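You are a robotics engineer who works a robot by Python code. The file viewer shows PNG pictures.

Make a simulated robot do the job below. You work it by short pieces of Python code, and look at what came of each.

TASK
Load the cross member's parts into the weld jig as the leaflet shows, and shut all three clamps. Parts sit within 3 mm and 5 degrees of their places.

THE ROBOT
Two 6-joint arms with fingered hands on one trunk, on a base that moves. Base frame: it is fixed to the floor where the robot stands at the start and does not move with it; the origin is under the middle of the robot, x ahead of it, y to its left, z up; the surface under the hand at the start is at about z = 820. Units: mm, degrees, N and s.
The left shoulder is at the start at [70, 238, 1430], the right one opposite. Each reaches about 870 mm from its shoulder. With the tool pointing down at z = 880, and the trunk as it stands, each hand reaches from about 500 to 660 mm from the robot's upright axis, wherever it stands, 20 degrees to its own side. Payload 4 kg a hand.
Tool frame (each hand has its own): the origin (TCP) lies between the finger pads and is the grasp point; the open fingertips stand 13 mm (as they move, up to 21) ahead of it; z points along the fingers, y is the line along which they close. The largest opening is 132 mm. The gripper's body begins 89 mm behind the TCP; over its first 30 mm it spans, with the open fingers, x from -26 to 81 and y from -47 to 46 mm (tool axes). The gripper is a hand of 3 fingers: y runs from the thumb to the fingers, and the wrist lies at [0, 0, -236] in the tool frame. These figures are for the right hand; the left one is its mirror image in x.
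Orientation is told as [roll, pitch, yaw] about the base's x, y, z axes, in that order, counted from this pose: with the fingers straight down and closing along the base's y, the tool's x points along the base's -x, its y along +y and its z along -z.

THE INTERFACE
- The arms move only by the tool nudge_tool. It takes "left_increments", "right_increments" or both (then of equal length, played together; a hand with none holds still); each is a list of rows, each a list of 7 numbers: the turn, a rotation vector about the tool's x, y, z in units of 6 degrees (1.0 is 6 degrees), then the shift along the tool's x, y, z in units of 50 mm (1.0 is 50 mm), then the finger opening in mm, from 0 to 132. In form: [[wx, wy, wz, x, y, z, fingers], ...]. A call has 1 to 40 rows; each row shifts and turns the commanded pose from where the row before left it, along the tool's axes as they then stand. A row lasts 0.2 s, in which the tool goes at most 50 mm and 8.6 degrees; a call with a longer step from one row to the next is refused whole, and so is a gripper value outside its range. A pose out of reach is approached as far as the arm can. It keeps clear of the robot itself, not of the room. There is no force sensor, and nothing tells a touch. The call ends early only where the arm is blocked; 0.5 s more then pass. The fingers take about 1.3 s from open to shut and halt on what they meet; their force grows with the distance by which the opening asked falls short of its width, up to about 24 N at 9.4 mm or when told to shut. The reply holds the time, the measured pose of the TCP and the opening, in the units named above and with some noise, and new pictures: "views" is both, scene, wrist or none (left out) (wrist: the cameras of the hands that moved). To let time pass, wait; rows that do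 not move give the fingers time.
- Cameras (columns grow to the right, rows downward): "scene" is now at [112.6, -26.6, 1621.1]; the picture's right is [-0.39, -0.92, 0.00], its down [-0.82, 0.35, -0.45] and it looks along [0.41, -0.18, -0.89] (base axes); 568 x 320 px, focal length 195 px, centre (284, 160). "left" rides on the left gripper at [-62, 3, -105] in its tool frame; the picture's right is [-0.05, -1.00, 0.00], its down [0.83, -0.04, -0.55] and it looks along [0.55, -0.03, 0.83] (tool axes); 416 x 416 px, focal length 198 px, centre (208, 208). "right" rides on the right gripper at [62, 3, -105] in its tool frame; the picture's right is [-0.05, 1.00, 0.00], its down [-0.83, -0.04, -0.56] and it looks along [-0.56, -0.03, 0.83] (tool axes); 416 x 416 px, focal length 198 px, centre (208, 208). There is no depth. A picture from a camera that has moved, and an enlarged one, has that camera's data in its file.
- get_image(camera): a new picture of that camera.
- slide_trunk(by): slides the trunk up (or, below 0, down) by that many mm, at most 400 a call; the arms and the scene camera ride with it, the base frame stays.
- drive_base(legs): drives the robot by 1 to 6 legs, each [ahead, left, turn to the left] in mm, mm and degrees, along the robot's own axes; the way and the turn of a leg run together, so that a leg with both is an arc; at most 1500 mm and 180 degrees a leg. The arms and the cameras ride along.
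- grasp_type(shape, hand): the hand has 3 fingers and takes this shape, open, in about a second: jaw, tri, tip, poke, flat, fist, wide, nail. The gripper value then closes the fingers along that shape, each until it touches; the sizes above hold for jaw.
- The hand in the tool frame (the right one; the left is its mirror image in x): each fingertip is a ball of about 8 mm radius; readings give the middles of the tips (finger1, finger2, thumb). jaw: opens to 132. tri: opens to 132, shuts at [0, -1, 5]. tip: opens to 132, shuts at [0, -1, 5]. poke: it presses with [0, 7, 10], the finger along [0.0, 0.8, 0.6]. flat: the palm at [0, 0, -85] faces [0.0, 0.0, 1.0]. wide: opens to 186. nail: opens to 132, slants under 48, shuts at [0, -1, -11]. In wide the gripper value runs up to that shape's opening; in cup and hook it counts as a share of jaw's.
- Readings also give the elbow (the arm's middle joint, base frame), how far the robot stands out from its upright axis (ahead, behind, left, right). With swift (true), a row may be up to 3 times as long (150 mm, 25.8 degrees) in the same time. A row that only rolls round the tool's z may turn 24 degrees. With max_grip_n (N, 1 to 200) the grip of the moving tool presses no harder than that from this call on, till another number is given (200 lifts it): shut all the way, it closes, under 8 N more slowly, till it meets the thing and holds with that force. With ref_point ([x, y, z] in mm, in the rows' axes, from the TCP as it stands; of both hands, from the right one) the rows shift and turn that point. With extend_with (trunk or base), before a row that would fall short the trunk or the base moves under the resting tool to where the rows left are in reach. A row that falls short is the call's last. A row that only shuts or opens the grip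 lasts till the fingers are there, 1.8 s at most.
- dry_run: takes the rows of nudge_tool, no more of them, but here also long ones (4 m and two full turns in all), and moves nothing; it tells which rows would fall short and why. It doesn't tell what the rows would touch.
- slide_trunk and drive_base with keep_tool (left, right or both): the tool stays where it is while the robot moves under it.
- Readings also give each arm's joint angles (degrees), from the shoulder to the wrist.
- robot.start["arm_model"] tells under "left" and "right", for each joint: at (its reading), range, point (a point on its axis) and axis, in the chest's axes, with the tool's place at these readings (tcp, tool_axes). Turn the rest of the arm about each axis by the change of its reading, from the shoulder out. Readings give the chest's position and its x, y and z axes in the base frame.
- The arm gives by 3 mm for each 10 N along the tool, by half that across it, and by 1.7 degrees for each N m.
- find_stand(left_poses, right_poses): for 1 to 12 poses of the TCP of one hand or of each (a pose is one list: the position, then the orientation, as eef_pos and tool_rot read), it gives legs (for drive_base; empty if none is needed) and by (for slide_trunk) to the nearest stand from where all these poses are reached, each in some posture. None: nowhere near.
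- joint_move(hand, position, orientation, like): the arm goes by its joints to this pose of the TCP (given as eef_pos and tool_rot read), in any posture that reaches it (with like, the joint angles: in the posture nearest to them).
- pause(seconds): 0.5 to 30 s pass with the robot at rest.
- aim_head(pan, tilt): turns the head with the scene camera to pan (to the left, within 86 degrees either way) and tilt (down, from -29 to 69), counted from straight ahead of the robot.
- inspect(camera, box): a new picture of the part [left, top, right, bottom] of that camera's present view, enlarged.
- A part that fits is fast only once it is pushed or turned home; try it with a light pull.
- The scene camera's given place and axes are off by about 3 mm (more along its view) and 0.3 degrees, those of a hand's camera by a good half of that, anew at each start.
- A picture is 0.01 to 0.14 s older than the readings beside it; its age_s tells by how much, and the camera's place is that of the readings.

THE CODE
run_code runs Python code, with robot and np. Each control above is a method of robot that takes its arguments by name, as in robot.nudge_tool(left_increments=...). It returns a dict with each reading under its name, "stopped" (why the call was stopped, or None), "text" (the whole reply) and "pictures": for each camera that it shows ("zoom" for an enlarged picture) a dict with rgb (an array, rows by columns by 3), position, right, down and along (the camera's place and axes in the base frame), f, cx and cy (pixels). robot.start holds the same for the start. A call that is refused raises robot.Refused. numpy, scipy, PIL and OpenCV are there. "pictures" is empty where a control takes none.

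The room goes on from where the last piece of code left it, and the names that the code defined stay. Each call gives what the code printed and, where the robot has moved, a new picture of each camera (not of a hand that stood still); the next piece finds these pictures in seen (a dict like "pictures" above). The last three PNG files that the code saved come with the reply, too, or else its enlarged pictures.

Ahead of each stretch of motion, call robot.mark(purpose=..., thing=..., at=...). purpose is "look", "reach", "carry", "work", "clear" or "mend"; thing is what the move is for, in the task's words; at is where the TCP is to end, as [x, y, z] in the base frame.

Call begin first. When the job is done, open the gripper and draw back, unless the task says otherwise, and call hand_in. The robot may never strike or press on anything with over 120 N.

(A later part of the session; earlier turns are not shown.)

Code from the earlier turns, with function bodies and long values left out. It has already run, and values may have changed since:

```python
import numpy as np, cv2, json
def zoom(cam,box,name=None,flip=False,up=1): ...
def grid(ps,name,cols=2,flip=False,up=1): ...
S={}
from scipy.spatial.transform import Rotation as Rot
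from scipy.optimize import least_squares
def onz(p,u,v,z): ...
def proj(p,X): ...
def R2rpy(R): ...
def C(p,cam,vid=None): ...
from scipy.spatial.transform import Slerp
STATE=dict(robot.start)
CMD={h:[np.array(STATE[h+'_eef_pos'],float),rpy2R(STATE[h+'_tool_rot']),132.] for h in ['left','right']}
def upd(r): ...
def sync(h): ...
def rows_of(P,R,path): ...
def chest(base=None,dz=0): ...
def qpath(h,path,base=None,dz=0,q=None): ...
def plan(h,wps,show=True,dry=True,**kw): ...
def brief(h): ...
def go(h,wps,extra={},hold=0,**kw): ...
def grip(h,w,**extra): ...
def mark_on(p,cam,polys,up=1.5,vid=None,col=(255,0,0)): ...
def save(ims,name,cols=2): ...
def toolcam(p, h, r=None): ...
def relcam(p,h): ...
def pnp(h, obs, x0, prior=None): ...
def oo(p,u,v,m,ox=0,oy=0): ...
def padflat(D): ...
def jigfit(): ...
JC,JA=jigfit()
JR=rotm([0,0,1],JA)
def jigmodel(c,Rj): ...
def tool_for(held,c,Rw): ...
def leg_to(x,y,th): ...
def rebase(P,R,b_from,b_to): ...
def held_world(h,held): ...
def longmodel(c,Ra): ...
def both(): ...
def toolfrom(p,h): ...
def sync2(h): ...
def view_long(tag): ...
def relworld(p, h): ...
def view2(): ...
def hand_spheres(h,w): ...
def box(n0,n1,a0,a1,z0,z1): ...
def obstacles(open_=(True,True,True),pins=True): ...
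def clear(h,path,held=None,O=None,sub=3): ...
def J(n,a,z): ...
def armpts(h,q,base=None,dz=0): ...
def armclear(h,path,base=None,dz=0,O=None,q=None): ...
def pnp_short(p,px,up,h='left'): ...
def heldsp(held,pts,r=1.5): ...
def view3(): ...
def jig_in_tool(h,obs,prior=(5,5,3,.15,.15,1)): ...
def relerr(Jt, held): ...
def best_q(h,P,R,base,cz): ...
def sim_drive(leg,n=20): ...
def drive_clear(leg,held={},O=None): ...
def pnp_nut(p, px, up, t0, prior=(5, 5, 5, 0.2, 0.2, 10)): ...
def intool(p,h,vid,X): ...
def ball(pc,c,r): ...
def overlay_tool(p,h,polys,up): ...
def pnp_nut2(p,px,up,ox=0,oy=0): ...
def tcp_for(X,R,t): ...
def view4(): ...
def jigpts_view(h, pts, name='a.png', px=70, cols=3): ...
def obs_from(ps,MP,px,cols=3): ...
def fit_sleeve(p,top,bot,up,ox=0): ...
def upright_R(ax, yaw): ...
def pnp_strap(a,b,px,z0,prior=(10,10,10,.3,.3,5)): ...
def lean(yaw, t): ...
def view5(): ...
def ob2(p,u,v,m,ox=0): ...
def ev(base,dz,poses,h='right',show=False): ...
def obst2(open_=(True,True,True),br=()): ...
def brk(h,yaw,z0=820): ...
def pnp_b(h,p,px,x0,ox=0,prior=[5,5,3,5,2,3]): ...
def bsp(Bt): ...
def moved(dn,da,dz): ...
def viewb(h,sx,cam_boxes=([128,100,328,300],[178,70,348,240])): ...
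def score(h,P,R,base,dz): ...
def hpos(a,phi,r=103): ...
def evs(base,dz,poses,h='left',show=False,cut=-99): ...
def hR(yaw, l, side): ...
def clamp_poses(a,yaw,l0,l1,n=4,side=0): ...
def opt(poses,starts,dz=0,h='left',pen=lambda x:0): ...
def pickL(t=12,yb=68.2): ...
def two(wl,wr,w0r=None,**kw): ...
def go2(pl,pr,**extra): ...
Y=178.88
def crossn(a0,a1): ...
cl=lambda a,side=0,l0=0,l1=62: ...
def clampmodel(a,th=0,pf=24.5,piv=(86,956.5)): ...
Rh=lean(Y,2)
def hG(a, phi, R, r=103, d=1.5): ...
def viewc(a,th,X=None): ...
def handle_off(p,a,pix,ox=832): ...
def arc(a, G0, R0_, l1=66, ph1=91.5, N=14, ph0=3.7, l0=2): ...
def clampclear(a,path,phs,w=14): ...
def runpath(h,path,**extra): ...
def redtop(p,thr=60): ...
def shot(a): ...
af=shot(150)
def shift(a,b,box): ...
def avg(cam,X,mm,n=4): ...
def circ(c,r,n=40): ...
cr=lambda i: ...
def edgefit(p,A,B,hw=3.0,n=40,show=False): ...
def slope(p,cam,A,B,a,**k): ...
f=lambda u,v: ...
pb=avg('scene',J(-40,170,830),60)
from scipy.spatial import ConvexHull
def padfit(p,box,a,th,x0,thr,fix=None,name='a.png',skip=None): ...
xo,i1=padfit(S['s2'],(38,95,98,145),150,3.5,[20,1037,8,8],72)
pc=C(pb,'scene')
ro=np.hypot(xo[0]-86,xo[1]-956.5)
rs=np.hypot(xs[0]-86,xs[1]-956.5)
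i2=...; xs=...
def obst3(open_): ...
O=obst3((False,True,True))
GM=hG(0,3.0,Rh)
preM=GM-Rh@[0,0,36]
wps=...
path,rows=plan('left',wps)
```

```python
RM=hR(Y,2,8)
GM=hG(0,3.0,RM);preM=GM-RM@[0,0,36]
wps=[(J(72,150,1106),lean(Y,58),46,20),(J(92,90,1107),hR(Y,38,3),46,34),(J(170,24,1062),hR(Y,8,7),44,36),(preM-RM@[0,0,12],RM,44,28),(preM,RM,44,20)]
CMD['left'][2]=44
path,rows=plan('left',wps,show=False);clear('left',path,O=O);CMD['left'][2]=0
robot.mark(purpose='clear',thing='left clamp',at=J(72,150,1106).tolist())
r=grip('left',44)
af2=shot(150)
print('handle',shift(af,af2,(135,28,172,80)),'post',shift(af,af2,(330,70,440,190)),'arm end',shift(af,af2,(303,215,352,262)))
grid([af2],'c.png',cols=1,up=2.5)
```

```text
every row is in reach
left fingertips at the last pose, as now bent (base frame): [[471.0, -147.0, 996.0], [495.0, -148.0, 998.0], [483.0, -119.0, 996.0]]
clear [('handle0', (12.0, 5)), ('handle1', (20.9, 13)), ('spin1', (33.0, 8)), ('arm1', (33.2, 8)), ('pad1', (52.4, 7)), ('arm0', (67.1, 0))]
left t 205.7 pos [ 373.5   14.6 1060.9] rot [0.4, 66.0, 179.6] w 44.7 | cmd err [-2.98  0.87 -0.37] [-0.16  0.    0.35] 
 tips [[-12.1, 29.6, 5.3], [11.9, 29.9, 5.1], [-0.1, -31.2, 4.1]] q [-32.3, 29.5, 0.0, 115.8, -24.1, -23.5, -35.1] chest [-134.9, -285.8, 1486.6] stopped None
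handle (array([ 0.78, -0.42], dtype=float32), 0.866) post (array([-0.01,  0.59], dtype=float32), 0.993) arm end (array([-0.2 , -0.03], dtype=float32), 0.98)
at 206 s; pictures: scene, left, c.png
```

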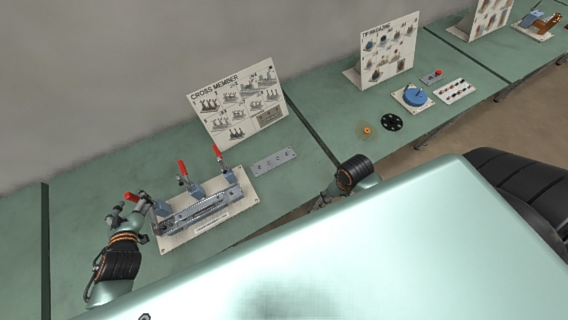

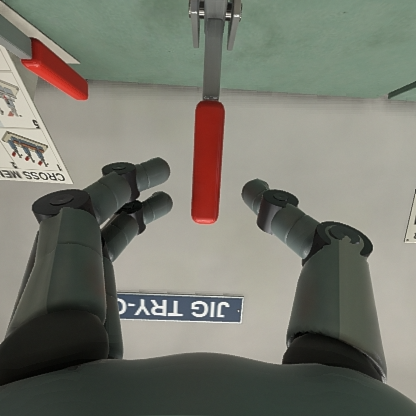

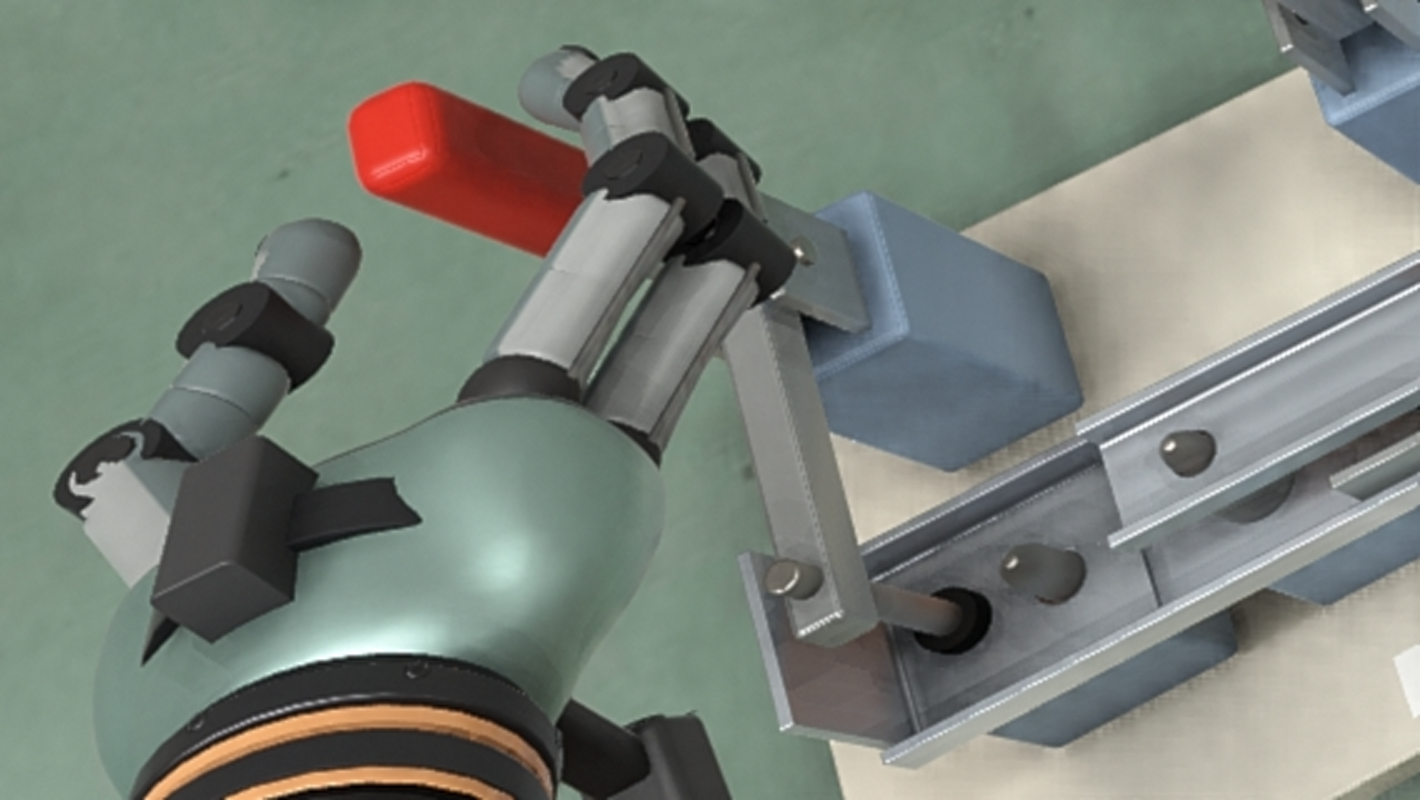

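```python
robot.mark(purpose='reach',thing='middle clamp',at=GM.tolist())
r=go('left',wps)
viewc(0,2.5)
```

```text
left t 209.6 pos [ 482.6 -132.1  999.5] rot [8.0, 2.1, 178.8] w 44.6 | cmd err [-1.56  0.68 -1.14] [-0.   -0.1  -0.08] 
 tips [[-12.1, 29.6, 5.3], [11.6, 30.8, 5.7], [-0.1, -31.2, 4.1]] q [30.8, 3.6, 0.0, 65.9, 11.1, -93.8, -84.3] chest [-132.3, -287.8, 1486.4] stopped None
at 210 s; pictures: scene, left, a.png, b.png
```

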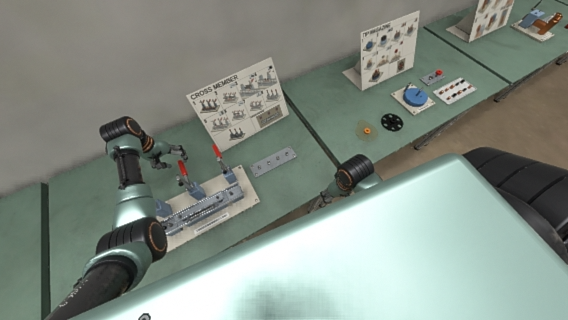

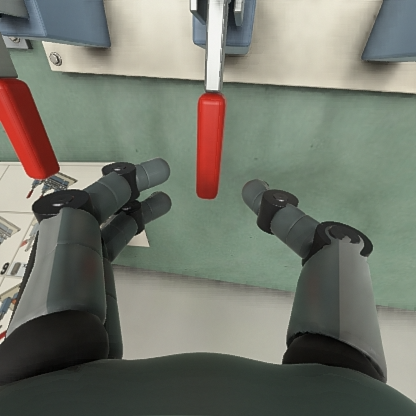

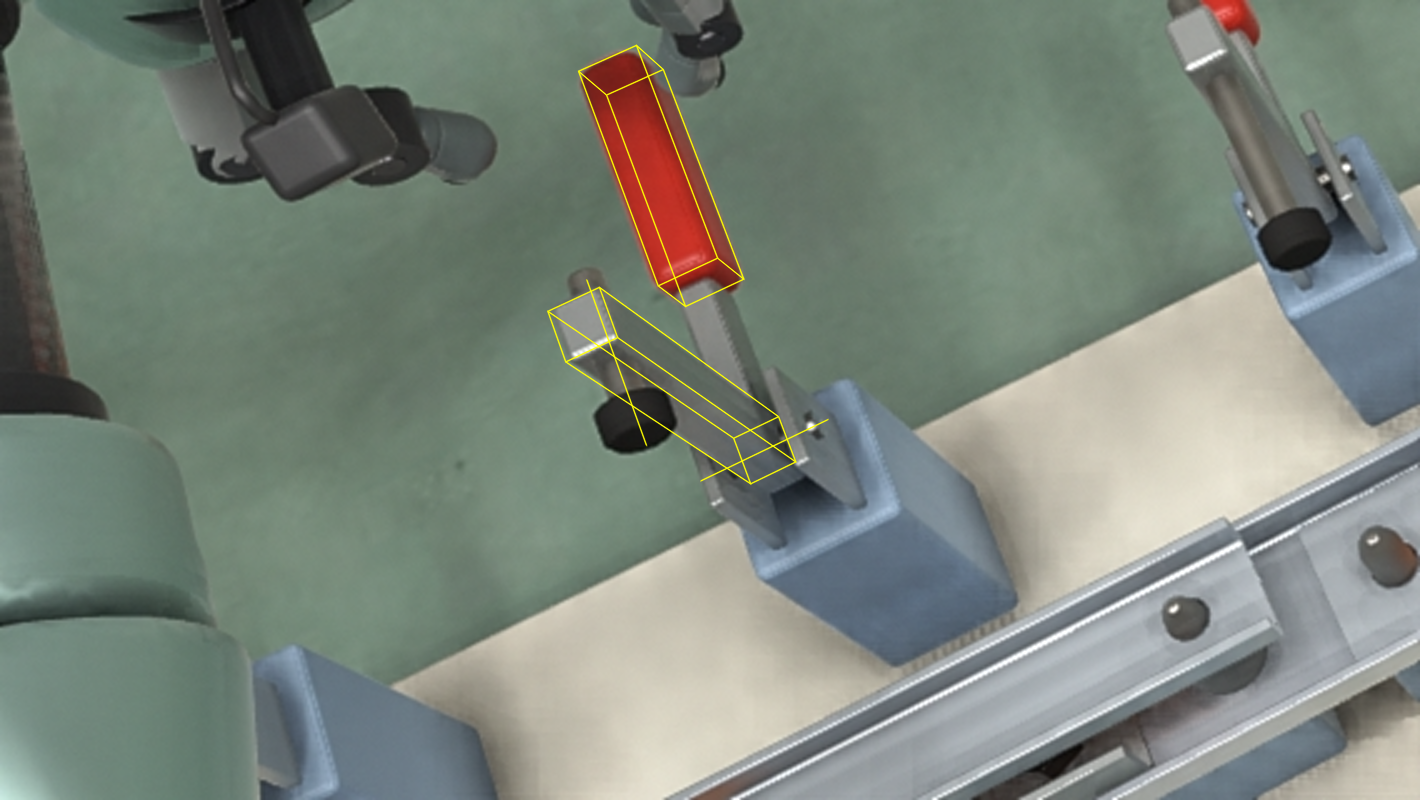

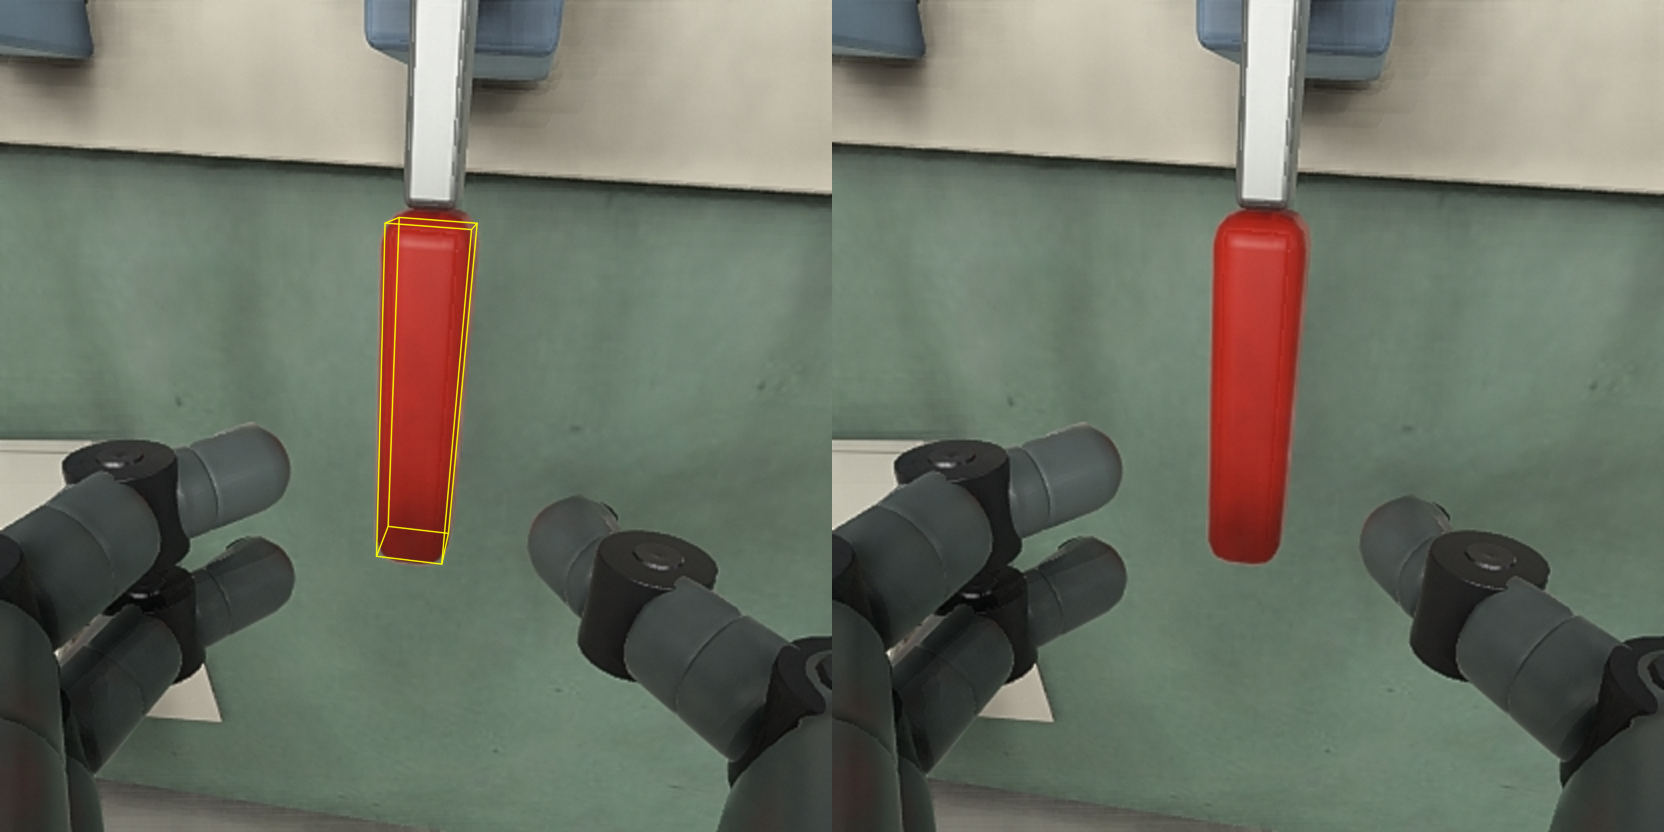

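```python
o=handle_off(S['c2'],0,[(1258,243),(1252,400),(1244,560)])
G=GM+JR@[0,o[:,1].mean(),0]
assert abs(o[:,1].mean())<3
robot.mark(purpose='reach',thing='middle clamp',at=G.tolist())
r=go('left',[(G,RM,30,16)])
r=grip('left',0)
assert 11<r['left_width']<19
path,phs=arc(0,G,RM,ph0=3.0,ph1=92.6,N=15);clampclear(0,path,phs)
txt=robot.dry_run(left_increments=rows_of(*CMD['left'][:2],path))['text'];print(txt);assert 'every row' in txt
robot.mark(purpose='work',thing='middle clamp',at=path[-1][0].tolist())
r=runpath('left',path)
viewc(0,90,J(45,0,975))
```

```text
[[141.83   1.65 968.13]
 [170.5    2.32 969.98]
 [208.25   2.75 972.42]]
left t 211.0 pos [ 485.8 -135.7  964.5] rot [8.1, 2.0, 178.8] w 31.0 | cmd err [ 0.45 -0.12 -0.51] [-0.1   0.   -0.08] 
 tips [[-11.7, 22.8, 4.6], [11.7, 22.7, 4.2], [-0.2, -23.0, 3.8]] q [31.6, 3.2, 0.0, 58.3, 10.7, -87.1, -85.4] chest [-132.3, -287.8, 1486.4] stopped None
left t 212.4 pos [ 483.1 -136.   964.1] rot [8.1, 2.1, 178.8] w 13.8 | cmd err [-2.25 -0.42 -0.91] [-0.1  -0.1  -0.08] 
 tips [[-12.1, 15.3, 4.8], [11.7, 14.6, 4.5], [-0.2, -14.2, 2.2]] q [31.6, 3.1, 0.0, 58.2, 10.6, -87.0, -85.4] chest [-131.8, -287.7, 1486.9] stopped None
own clamp [15, 18, 22, 27, 32, 37, 42, 46, 51, 56, 59, 62, 65, 67, 68]
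every row is in reach
left fingertips at the last pose, as now bent (base frame): [[371.0, -148.0, 1049.0], [381.0, -148.0, 1071.0], [378.0, -119.0, 1059.0]]
left t 215.8 pos [ 376.9 -133.5 1061.1] rot [7.6, 65.9, 178.6] w 13.6 | cmd err [ 1.7  -0.08 -0.24] [0.16 0.1  0.09] 
 tips [[-11.8, 14.8, 6.1], [11.7, 14.6, 4.5], [-0.2, -14.2, 2.2]] q [-26.9, -2.6, 0.0, 116.7, 4.8, -23.8, -94.4] chest [-131.3, -287.5, 1486.9] stopped None
at 216 s; pictures: scene, left, a.png, b.png
```

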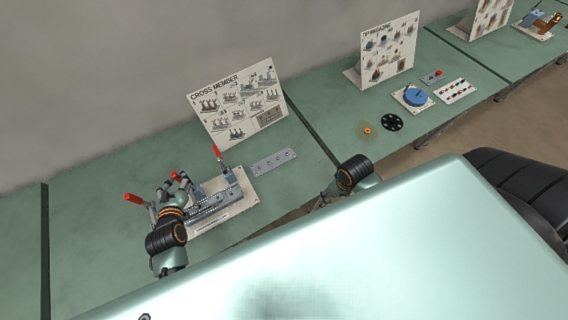

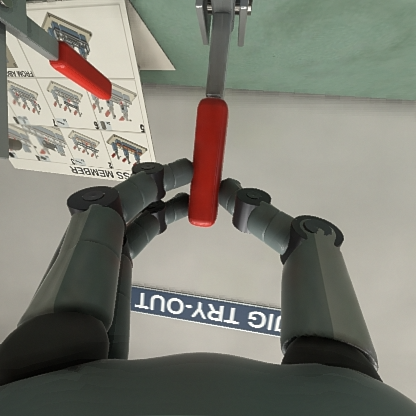

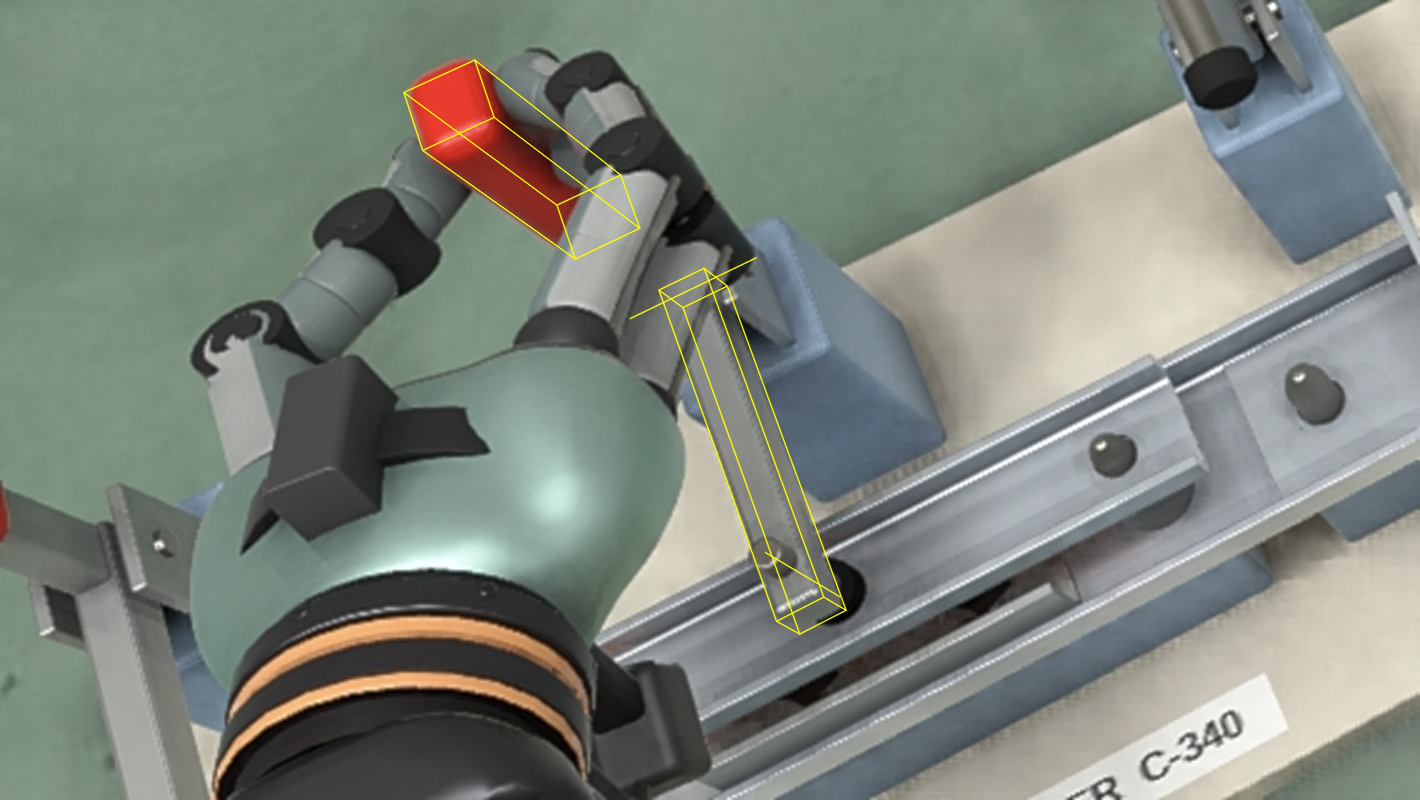

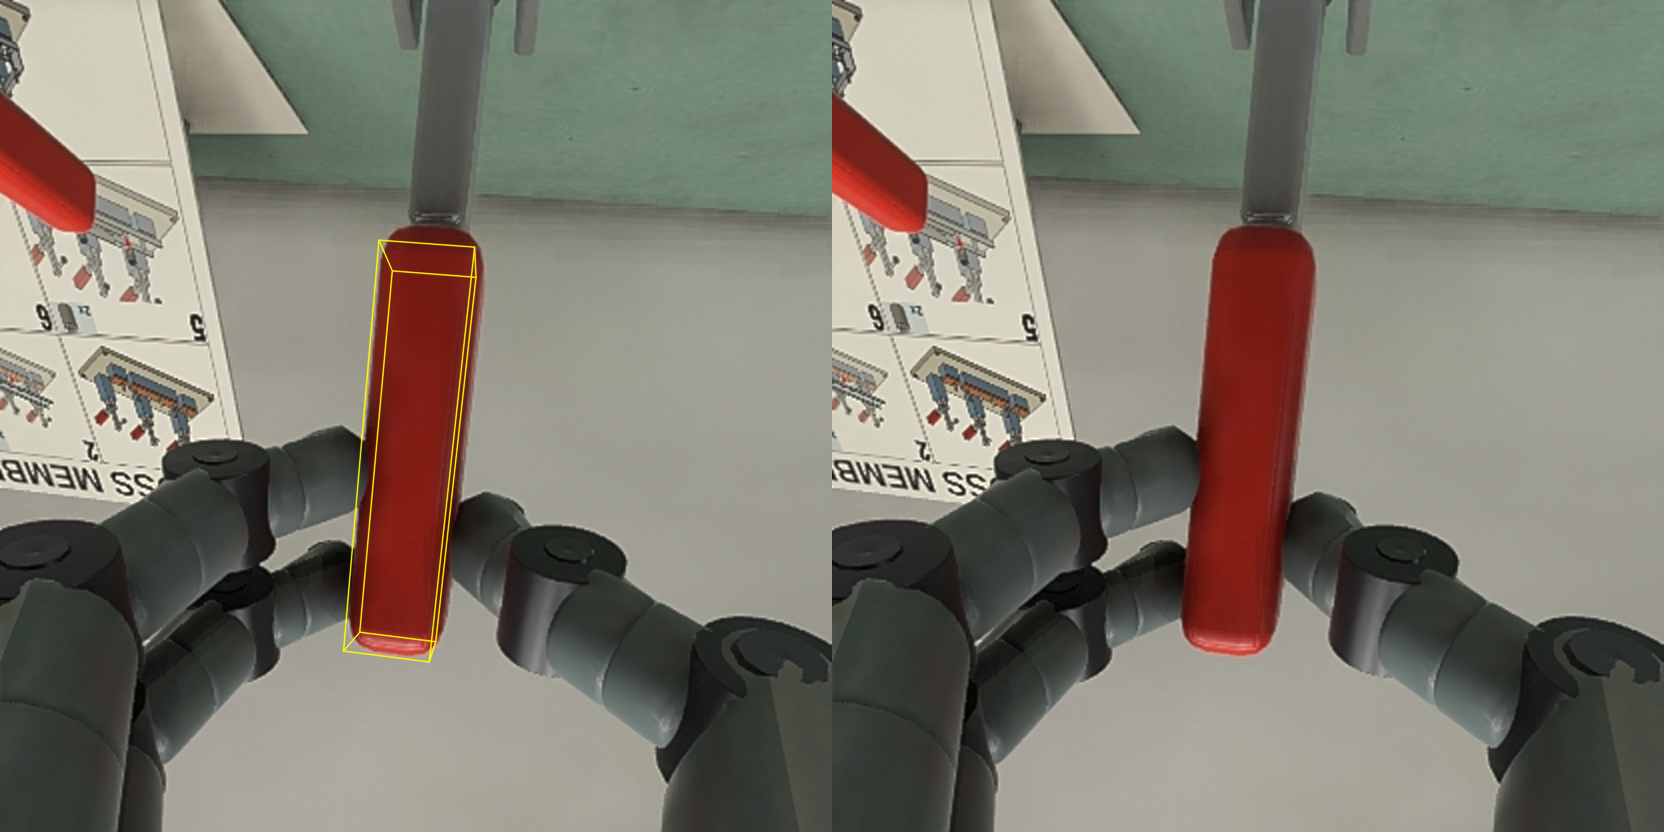

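```python
_hs=hand_spheres
def hand_spheres(h,w):
    sx=-1 if h=='left' else 1
    return np.vstack([_hs(h,w),[[-sx*50,0,-135,25]]])
B=tuple(STATE['robot x, y, heading']);print(B)
for side in (0,5,8):
    RR=hR(Y,2,side);GR=hG(-150,3.0,RR);pa_,phs=arc(-150,GR,RR,ph0=3,ph1=92.6,N=6)
    A=[('pre',GR-RR@[0,0,36],RR),('g',GR,RR)]+[('a%d'%i,p[0],p[1]) for i,p in enumerate(pa_)]+[('off',J(40,-150,1080),hR(Y,62,side))]
    s,b=opt(A,[(-133,-286,-28),(-150,-330,-24)],pen=lambda x:np.hypot(x[0]-B[0],x[1]-B[1])/25);print(side,s,b,round(evs(b,0,A),1))
    for th in (-24,-28,-32): print('  turn only',th,round(evs((B[0],B[1],th),0,A),1))
```

```text
(-133.1, -286.4, -7.9)
0 -9.0 [-133.1 -286.4  -23.7] -9
  turn only -24 -9
  turn only -28 -14.4
  turn only -32 -17.1
5 -9.0 [-133.1 -286.4  -20.3] -9
  turn only -24 -15.1
  turn only -28 -16.6
  turn only -32 -13.8
8 -9.0 [-133.1 -286.4  -34.7] -9
  turn only -24 -18.6
  turn only -28 -15.2
  turn only -32 -9.1
at 216 s; pictures: none, as the robot has not moved
```

```python
for side in (0,5,8):
    RR=hR(Y,2,side);GR=hG(-150,3.0,RR);pa_,phs=arc(-150,GR,RR,ph0=3,ph1=92.6,N=6)
    A=[('pre',GR-RR@[0,0,36],RR),('g',GR,RR)]+[('a%d'%i,p[0],p[1]) for i,p in enumerate(pa_)]+[('off',J(45,-150,1075),hR(Y,62,side))]
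    res=[]
    for x in (-130,-160,-190,-220):
      for y in (-286,-330,-370,-410,-440):
        for th in (-8,-14,-20,-26,-32,-38):
            res.append((round(evs((x,y,th),0,A,cut=0),1),x,y,th))
    res.sort(reverse=True);print(side,res[:10])
evs(res[0][1:],0,A,show=True)
```

```text
0 [(18.4, -190, -410, -26), (18.3, -220, -370, -38), (18.1, -220, -330, -38), (17.9, -190, -440, -26), (17.4, -160, -440, -20), (17.4, -190, -370, -32), (17.3, -220, -410, -38), (17.0, -220, -440, -32), (16.9, -220, -440, -38), (16.7, -220, -410, -32)]
5 [(18.6, -220, -330, -38), (18.3, -190, -410, -26), (17.9, -190, -440, -26), (17.9, -220, -370, -38), (17.4, -220, -410, -38), (17.3, -190, -370, -32), (17.2, -160, -440, -20), (16.9, -220, -440, -32), (16.8, -190, -330, -38), (16.8, -220, -410, -32)]
8 [(18.8, -220, -330, -38), (18.3, -190, -410, -26), (18.2, -190, -440, -26), (17.9, -190, -370, -26), (17.9, -220, -370, -38), (17.8, -160, -410, -20), (17.3, -160, -440, -20), (17.2, -220, -286, -38), (17.1, -190, -370, -32), (16.7, -130, -440, -14)]
pre 22 [20, 33, 0, 69, 37, -87, -65]
g 19 [22, 30, 0, 62, 34, -82, -68]
a0 26 [14, 32, 0, 76, 33, -79, -62]
a1 35 [1, 35, 0, 95, 26, -72, -51]
a2 35 [-11, 35, 0, 109, 11, -64, -41]
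a3 27 [-22, 29, 0, 117, -11, -55, -33]
a4 26 [-28, 21, 0, 118, -30, -45, -27]
a5 27 [-31, 16, 0, 117, -43, -39, -20]
off 19 [-35, 14, 0, 125, -37, -44, -27]
at 216 s; pictures: none, as the robot has not moved
```

```python
S3=(-155,-402,-20.5);RR=hR(Y,2,8);GR=hG(-150,3.0,RR);preR=GR-RR@[0,0,44]
print(evs(S3,0,A,show=True))
PL,RL=rebase(preR,RR,S3,B);print((PL-JC)@JR,PL,R2rpy(RL))
O=obst3((False,False,True))
x=(PL-JC)@JR
wps=[(J(72,0,1106),hR(Y,58,8),46,20),(J(110,x[1]*.5,1112),Slerp([0,1],Rot.from_matrix(np.array([hR(Y,58,8),RL])))(.42).as_matrix(),46,34),(PL+[-18,0,52],Slerp([0,1],Rot.from_matrix(np.array([hR(Y,58,8),RL])))(.9).as_matrix(),44,36),(PL,RL,44,26)]
CMD['left'][2]=44
path,rows=plan('left',wps);clear('left',path,O=O);CMD['left'][2]=0
leg=leg_to(*S3);bs=sim_drive(leg);print(leg)
for h,(p_,r_,w_) in (('left',path[-1]),('right',CMD['right'])):
    pth=[(*rebase(p_,r_,B,x),w_) for x in bs];print(h,[np.round(p[0]).tolist() for p in pth[::4]+pth[-1:]])
    sv=CMD[h];CMD[h]=list(pth[0]);clear(h,pth,None,O,sub=1);CMD[h]=sv
z=zoom('right',[0,0,416,416]);grid([z],'a.png',cols=1,up=2)
```

```text
pre 21 [24, 16, 0, 73, 22, -94, -75]
g 21 [24, 14, 0, 66, 20, -88, -77]
a0 28 [17, 15, 0, 79, 19, -86, -74]
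a1 37 [5, 16, 0, 98, 15, -78, -70]
a2 32 [-7, 15, 0, 112, 7, -67, -67]
a3 25 [-20, 11, 0, 119, -4, -50, -65]
a4 24 [-28, 7, 0, 120, -16, -34, -61]
a5 21 [-32, 4, 0, 119, -26, -24, -54]
off 17 [-37, 2, 0, 127, -19, -30, -62]
17.35226181397809
[162.67 107.27 118.84] [ 461.31  -30.2  1008.56] [   8.      2.   -168.52]
[ 375. -134. 1066.] [  8.  65. 179.] 44 ([-26.0, -3.0, 0.0, 118.0, 4.0, -26.0, -94.0], 20)
[ 373. -134. 1079.] [  8.  63. 179.] 45 ([-26.0, -3.0, 0.0, 121.0, 4.0, -32.0, -93.0], 20)
[ 371. -134. 1096.] [  8.  59. 179.] 46 ([-25.0, -4.0, 0.0, 126.0, 3.0, -42.0, -92.0], 18)
[ 376. -126. 1106.] [   9.   54. -180.] 46 ([-21.0, -1.0, 0.0, 128.0, 2.0, -53.0, -87.0], 16)
[ 386. -111. 1109.] [   9.   47. -178.] 46 ([-15.0, 5.0, 0.0, 128.0, 5.0, -65.0, -81.0], 16)
[ 398.  -96. 1110.] [  10.   40. -176.] 46 ([-8.0, 11.0, 0.0, 126.0, 10.0, -76.0, -75.0], 18)
[ 409.  -81. 1107.] [  10.   33. -175.] 46 ([-2.0, 16.0, 0.0, 121.0, 15.0, -84.0, -71.0], 23)
[ 418.  -67. 1097.] [  10.   26. -173.] 45 ([3.0, 18.0, 0.0, 115.0, 19.0, -89.0, -69.0], 26)
[ 428.  -53. 1083.] [   9.   19. -172.] 45 ([9.0, 20.0, 0.0, 108.0, 23.0, -94.0, -69.0], 21)
[ 437.  -40. 1070.] [   9.   13. -171.] 44 ([14.0, 20.0, 0.0, 99.0, 25.0, -98.0, -69.0], 17)
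[ 445.  -32. 1052.] [   9.    7. -170.] 44 ([18.0, 19.0, 0.0, 90.0, 25.0, -99.0, -71.0], 16)
[ 454.  -30. 1031.] [   8.    4. -169.] 44 ([21.0, 18.0, 0.0, 82.0, 24.0, -98.0, -73.0], 17)
[ 459.  -30. 1014.] [   8.    3. -169.] 44 ([24.0, 17.0, 0.0, 76.0, 23.0, -96.0, -74.0], 19)
[ 461.  -30. 1009.] [   8.    2. -169.] 44 ([24.0, 17.0, 0.0, 74.0, 23.0, -95.0, -74.0], 20)
every row is in reach
left fingertips at the last pose, as now bent (base frame): [[451.0, -47.0, 1004.0], [474.0, -42.0, 1006.0], [457.0, -16.0, 1004.0]]
clear [('handle1', (9.3, 4)), ('handle0', (19.0, 9)), ('plate0', (56.1, 13)), ('arm0', (60.7, 13)), ('arm1', (67.0, 0)), ('post0', (69.7, 13))]
[7.141061503505015, -117.67709544734886, -12.6]
left [[464.0, -43.0, 1009.0], [471.0, -93.0, 1009.0], [477.0, -143.0, 1009.0], [480.0, -193.0, 1009.0], [482.0, -244.0, 1009.0], [481.0, -282.0, 1009.0]]
clear [('handle1', (19.6, 8)), ('handle2', (23.9, 17)), ('handle0', (33.7, 0)), ('arm2', (51.6, 19)), ('spin2', (58.3, 19)), ('plate0', (59.6, 0))]
right [[56.0, -595.0, 973.0], [40.0, -626.0, 973.0], [22.0, -657.0, 973.0], [3.0, -687.0, 973.0], [-17.0, -716.0, 973.0], [-32.0, -737.0, 973.0]]
clear [('table', (155.8, 0)), ('rack', (236.7, 0)), ('brR', (309.3, 0)), ('long', (318.0, 0)), ('pad2', (339.8, 0)), ('spin2', (343.3, 0))]
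at 216 s; pictures: scene, a.png
```

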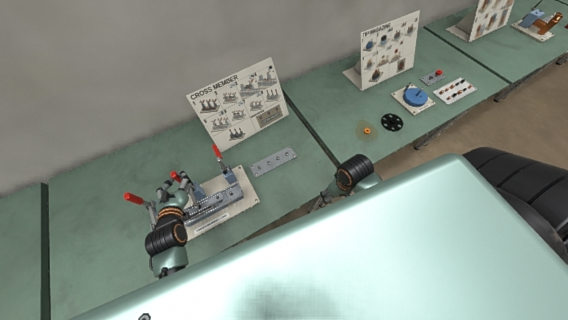

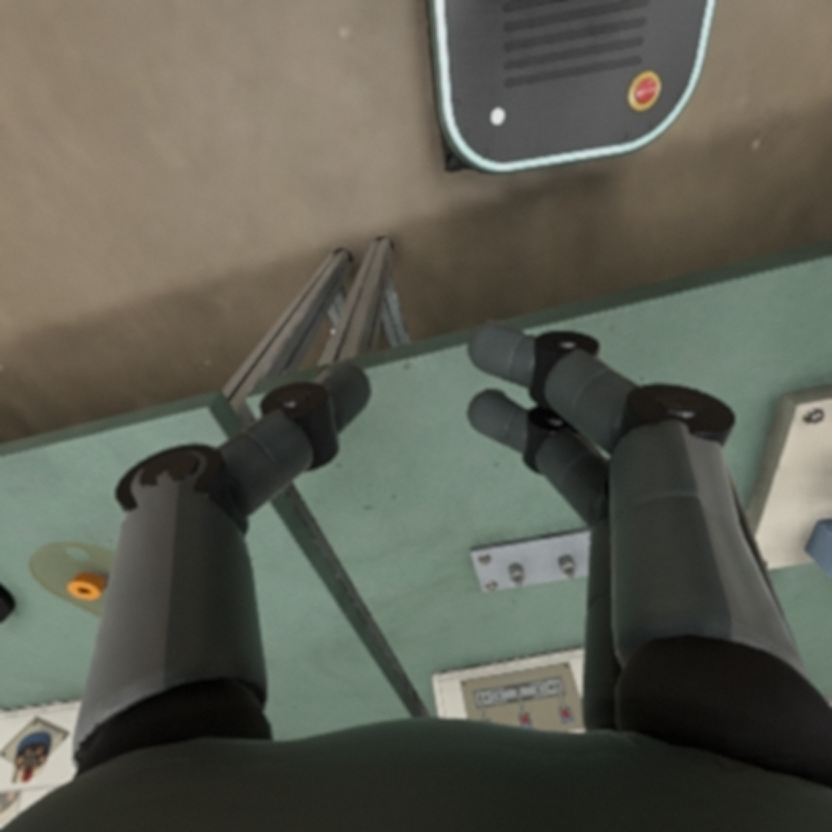

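```python
d=JR@[0,-150,0];S3=(B[0]+d[0],B[1]+d[1],B[2])
print(S3,evs(S3,0,A))
PL,RL=rebase(preR,RR,S3,B);print((PL-JC)@JR,PL,R2rpy(RL))
wps=[(J(72,0,1108),hR(Y,58,8),46,20),(J(112,3,1118),hR(Y,34,8),46,34),(PL+[-12,5,58],hR(Y,6,8),44,36),(PL,RL,44,26)]
CMD['left'][2]=44
path,rows=plan('left',wps);clear('left',path,O=O);CMD['left'][2]=0
leg=leg_to(*S3);bs=sim_drive(leg);print(leg)
for h,(p_,r_,w_) in (('left',path[-1]),('right',CMD['right'])):
    pth=[(*rebase(p_,r_,B,x),w_) for x in bs];print(h,[np.round(p[0]).tolist() for p in pth[::4]+pth[-1:]])
    sv=CMD[h];CMD[h]=list(pth[0]);clear(h,pth,None,O,sub=1);CMD[h]=sv
```

```text
(np.float64(-136.03111699514255), np.float64(-436.37135910953396), -7.9) 6.8052529176596295
[187.26   6.27 118.84] [ 483.91 -131.67 1008.56] [  8.     2.   178.88]
[ 375. -134. 1066.] [  8.  65. 179.] 44 ([-26.0, -3.0, 0.0, 118.0, 4.0, -26.0, -94.0], 20)
[ 373. -134. 1080.] [  8.  63. 179.] 45 ([-26.0, -3.0, 0.0, 122.0, 3.0, -33.0, -93.0], 20)
[ 371. -135. 1098.] [  8.  59. 179.] 46 ([-25.0, -4.0, 0.0, 126.0, 3.0, -42.0, -92.0], 18)
[ 376. -135. 1109.] [  8.  54. 179.] 46 ([-20.0, -3.0, 0.0, 128.0, 2.0, -54.0, -91.0], 16)
[ 387. -135. 1113.] [  8.  47. 179.] 46 ([-13.0, -2.0, 0.0, 128.0, 2.0, -67.0, -88.0], 16)
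[ 399. -134. 1115.] [  8.  40. 179.] 46 ([-6.0, 0.0, 0.0, 125.0, 4.0, -80.0, -85.0], 19)
[ 413. -133. 1112.] [  8.  32. 179.] 46 ([2.0, 2.0, 0.0, 120.0, 6.0, -89.0, -83.0], 24)
[ 429. -131. 1101.] [  8.  25. 179.] 45 ([9.0, 3.0, 0.0, 112.0, 8.0, -95.0, -82.0], 20)
[ 445. -130. 1088.] [  8.  18. 179.] 45 ([16.0, 4.0, 0.0, 102.0, 10.0, -99.0, -82.0], 16)
[ 461. -128. 1074.] [  8.  11. 179.] 44 ([23.0, 4.0, 0.0, 90.0, 11.0, -102.0, -82.0], 13)
[ 473. -128. 1056.] [  8.   6. 179.] 44 ([28.0, 4.0, 0.0, 80.0, 12.0, -101.0, -83.0], 14)
[ 479. -130. 1032.] [  8.   4. 179.] 44 ([30.0, 4.0, 0.0, 73.0, 11.0, -98.0, -83.0], 17)
[ 483. -131. 1015.] [  8.   2. 179.] 44 ([31.0, 4.0, 0.0, 67.0, 11.0, -95.0, -84.0], 20)
[ 484. -132. 1009.] [  8.   2. 179.] 44 ([32.0, 4.0, 0.0, 65.0, 11.0, -94.0, -84.0], 21)
every row is in reach
left fingertips at the last pose, as now bent (base frame): [[470.0, -146.0, 1004.0], [494.0, -147.0, 1006.0], [483.0, -117.0, 1004.0]]
clear [('handle1', (11.1, 0)), ('arm1', (67.0, 0)), ('plate1', (76.8, 13)), ('handle0', (77.2, 0)), ('post1', (88.4, 13)), ('pad2', (91.0, 0))]
[17.709446249836454, -148.9509164574833, 0.0]
left [[484.0, -139.0, 1009.0], [483.0, -169.0, 1009.0], [483.0, -199.0, 1009.0], [482.0, -229.0, 1009.0], [481.0, -259.0, 1009.0], [481.0, -282.0, 1009.0]]
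clear [('handle1', (23.7, 2)), ('handle2', (23.9, 17)), ('arm2', (51.6, 19)), ('spin2', (58.3, 19)), ('leaf3', (61.3, 19)), ('leaf2', (73.2, 16))]
right [[59.0, -594.0, 973.0], [59.0, -624.0, 973.0], [58.0, -654.0, 973.0], [58.0, -684.0, 973.0], [57.0, -714.0, 973.0], [57.0, -737.0, 973.0]]
clear [('table', (154.4, 0)), ('rack', (233.5, 0)), ('brR', (306.9, 0)), ('long', (315.7, 0)), ('pad2', (337.1, 0)), ('spin2', (340.6, 0))]
at 216 s; pictures: scene
```

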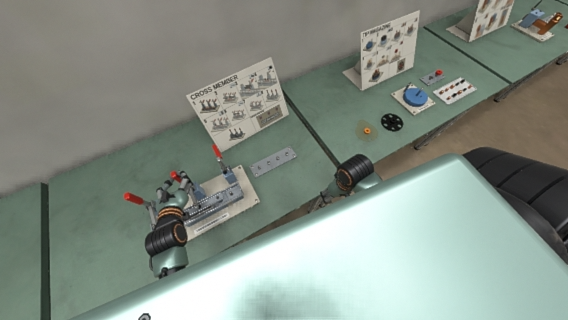

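```python
robot.mark(purpose='clear',thing='middle clamp',at=J(72,0,1108).tolist())
r=grip('left',44)
robot.mark(purpose='reach',thing='right clamp',at=GR.tolist())
r=go('left',wps)
assert r['stopped'] is None
r=upd(robot.drive_base(legs=[leg]));print(r['stopped'],r['robot x, y, heading'])
r=upd(robot.pause(seconds=0.5));print(r['robot x, y, heading'],r['chest position'])
sync2('left');sync('right');brief('left')
viewc(-150,2.5)
```

```text
left t 217.8 pos [ 374.  -133.4 1062.2] rot [7.7, 65.9, 178.7] w 43.9 | cmd err [-1.2   0.02  0.86] [0.12 0.1  0.09] 
 tips [[-11.7, 29.9, 5.3], [12.0, 29.6, 4.9], [-0.2, -31.7, 4.4]] q [-26.9, -2.7, 0.0, 116.8, 4.9, -23.9, -94.6] chest [-133.0, -287.9, 1486.6] stopped None
left t 221.3 pos [ 484.3 -132.3 1008.8] rot [7.7, 2.2, 178.9] w 45.2 | cmd err [ 0.39 -0.63  0.24] [ 0.3  -0.21  0.03] 
 tips [[-11.7, 29.9, 5.3], [11.9, 31.0, 4.6], [-0.3, -32.8, 4.1]] q [30.9, 3.7, 0.0, 67.3, 10.8, -95.2, -84.0] chest [-132.0, -287.4, 1486.2] stopped None
None [-134.6, -438.3, -7.5]
[-134.5, -438.2, -7.5] [-134.6, -439.9, 1487.9]
sync [ 479.3 -283.6 1009.9] [ 481.6  -286.48 1009.36]
left t 223.8 pos [ 479.3 -283.6 1009.9] rot [7.9, 1.9, 179.0] w 45.2 | cmd err [-1.15  1.44  0.27] [ 0.02 -0.    0.04] 
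 tips [[-11.7, 29.9, 5.3], [11.9, 31.0, 4.6], [-0.3, -32.8, 4.1]] q [31.0, 3.7, 0.0, 67.1, 11.0, -95.4, -84.0] chest [-134.6, -439.9, 1487.9] stopped None
at 224 s; pictures: scene, right, left, a.png, b.png
```

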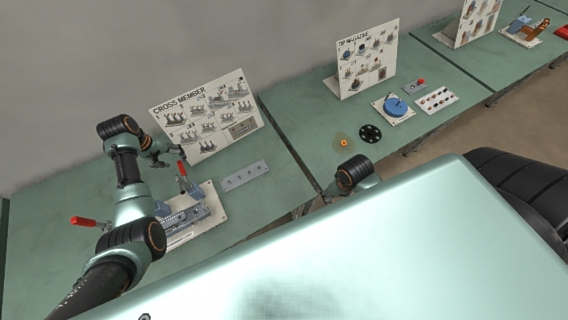

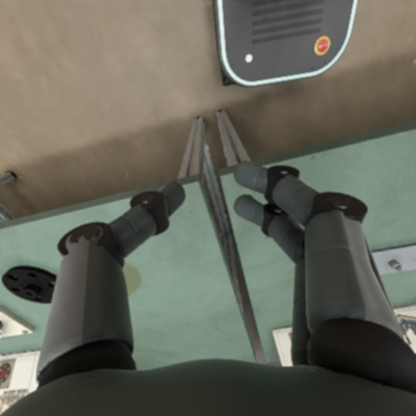

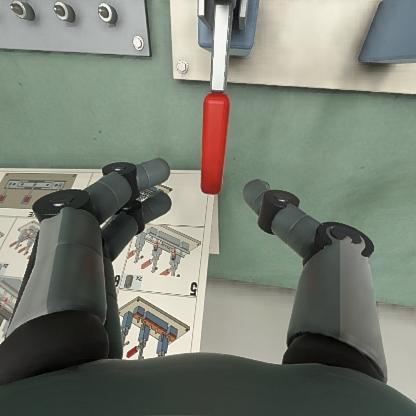

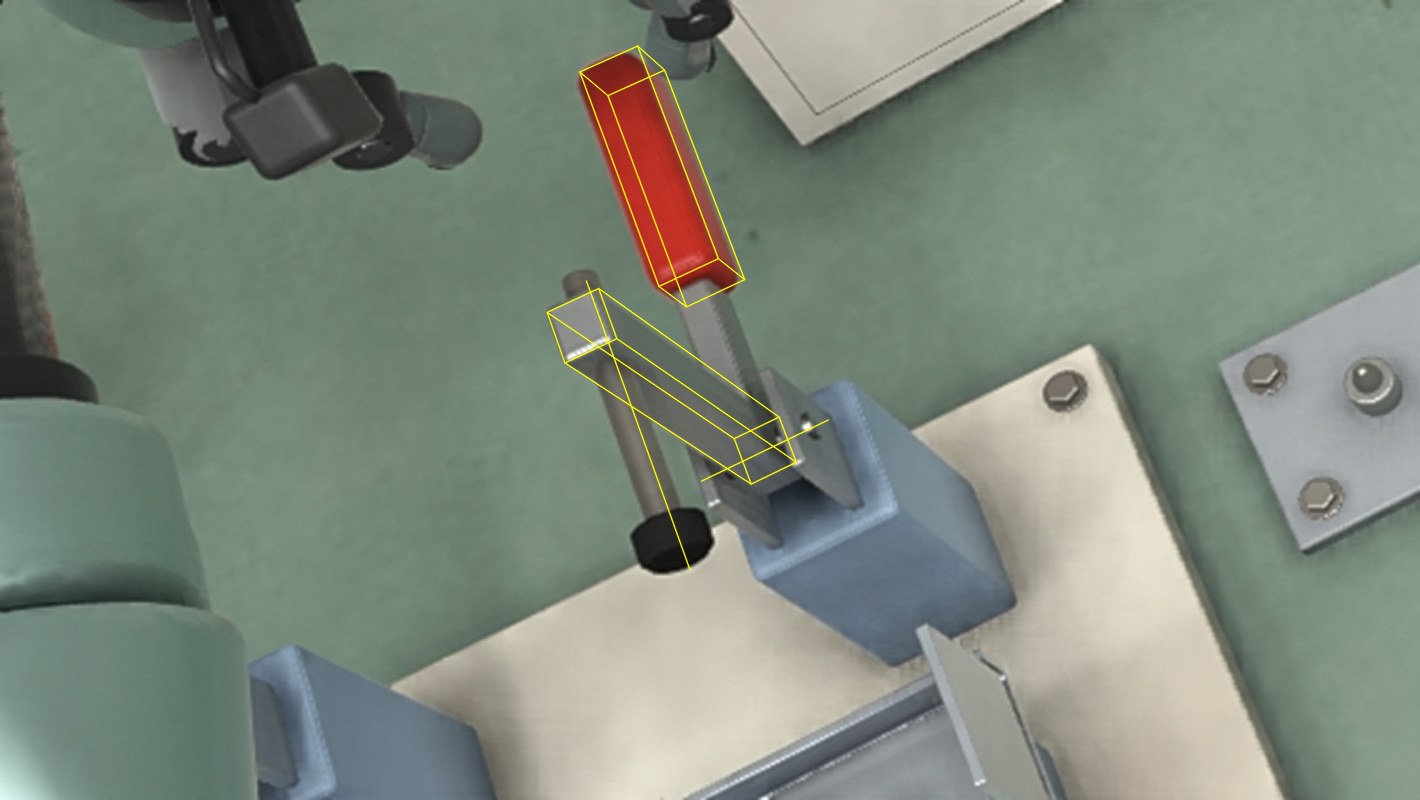

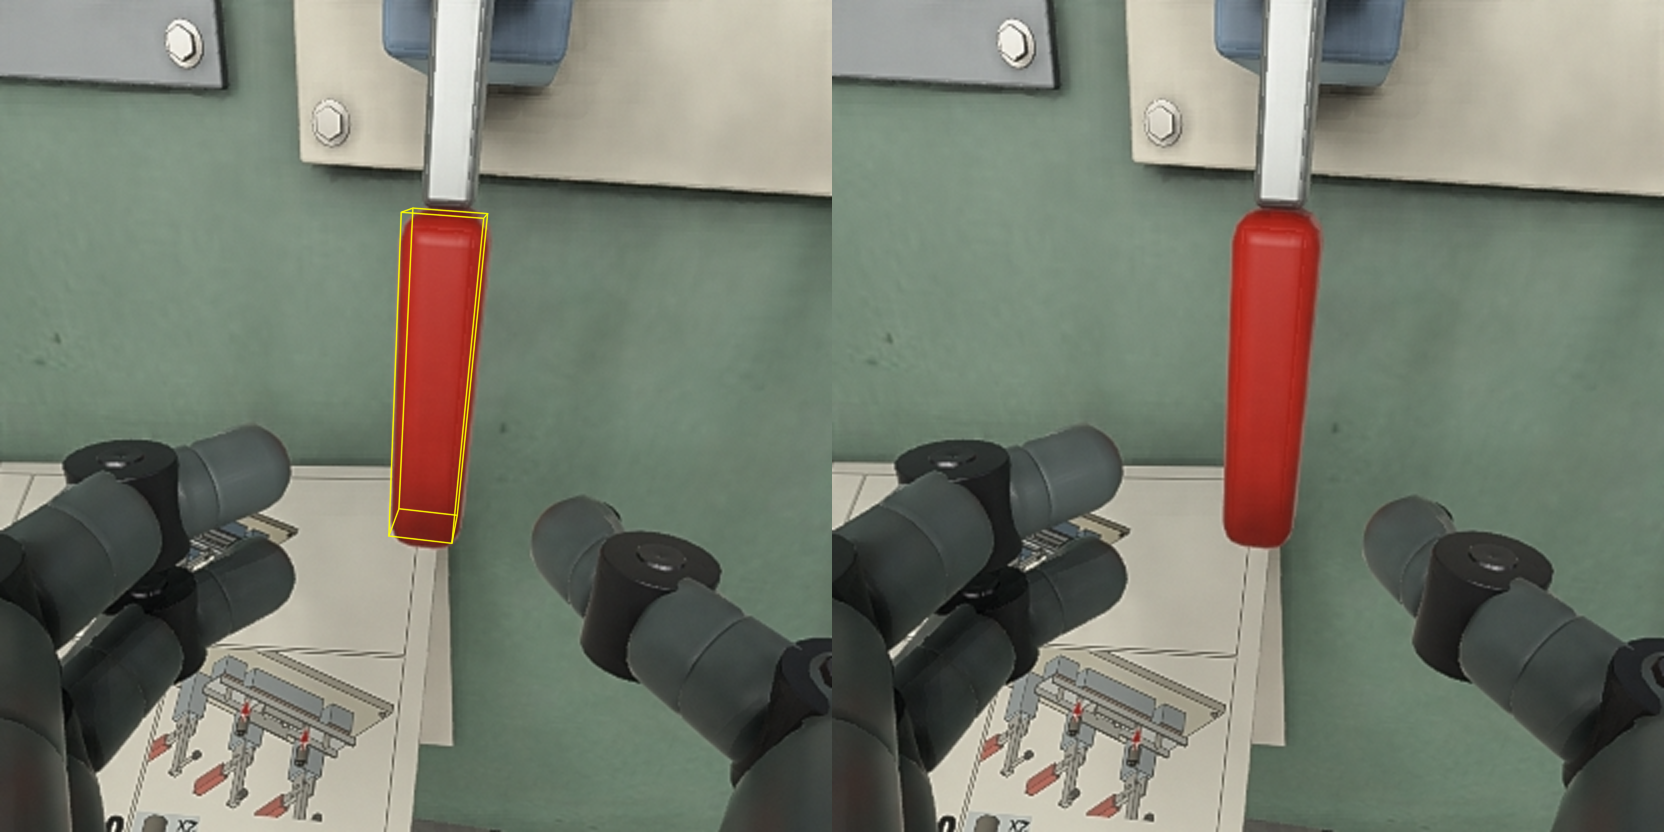

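```python
o=handle_off(S['c2'],-150,[(1276,238),(1267,400),(1257,546)])
dn=((o[0,0]-142)+(o[2,0]-208.2))/2;da=o[:,1].mean();print(dn,da)
assert abs(da)<5 and abs(dn)<5
CMD['left'][0]=CMD['left'][0]-JR@[dn,da,0]   # my record of the hand's place, put right by the picture
robot.mark(purpose='reach',thing='right clamp',at=GR.tolist())
r=go('left',[(GR,RR,30,16)])
r=grip('left',0)
assert 11<r['left_width']<19
path,phs=arc(-150,GR,RR,ph0=3.0,ph1=92.6,N=15);clampclear(-150,path,phs)
txt=robot.dry_run(left_increments=rows_of(*CMD['left'][:2],path))['text'];print(txt);assert 'every row' in txt
robot.mark(purpose='work',thing='right clamp',at=path[-1][0].tolist())
r=runpath('left',path)
viewc(-150,90,J(45,-150,975))
```

```text
[[141.16   1.71 968.08]
 [172.52   2.32 970.11]
 [208.68   2.55 972.45]]
-0.1775549353166923 2.1955421510329622
left t 225.2 pos [ 482.1 -284.1  964.9] rot [7.9, 1.9, 179.0] w 30.0 | cmd err [-0.28  3.69 -0.11] [0.1  0.1  0.12] 
 tips [[-12.1, 22.5, 4.5], [12.0, 22.9, 5.1], [0.1, -23.9, 3.9]] q [31.9, 3.3, 0.0, 57.8, 10.6, -87.1, -85.5] chest [-134.6, -439.1, 1487.6] stopped None
left t 226.4 pos [ 482.3 -284.4  964.6] rot [7.9, 1.9, 179.0] w 14.3 | cmd err [-0.08  3.39 -0.41] [0.1  0.1  0.12] 
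 tips [[-12.6, 15.3, 5.7], [11.9, 15.4, 5.2], [0.0, -13.9, 3.4]] q [31.8, 3.3, 0.0, 57.8, 10.5, -87.1, -85.5] chest [-134.2, -439.4, 1487.6] stopped None
own clamp [15, 18, 22, 27, 32, 37, 41, 46, 51, 55, 59, 62, 65, 66, 68]
every row is in reach
left fingertips at the last pose, as now bent (base frame): [[369.0, -298.0, 1048.0], [378.0, -298.0, 1070.0], [376.0, -269.0, 1058.0]]
left t 229.7 pos [ 374.7 -281.5 1061.5] rot [8.0, 66.0, 178.9] w 14.4 | cmd err [2.47 4.14 0.16] [-0.    0.    0.02] 
 tips [[-12.0, 15.3, 6.2], [11.9, 15.4, 5.2], [0.0, -13.9, 3.4]] q [-27.0, -1.8, 0.0, 116.6, 4.7, -23.3, -93.3] chest [-133.1, -439.1, 1486.5] stopped None
at 230 s; pictures: scene, left, a.png, b.png
```

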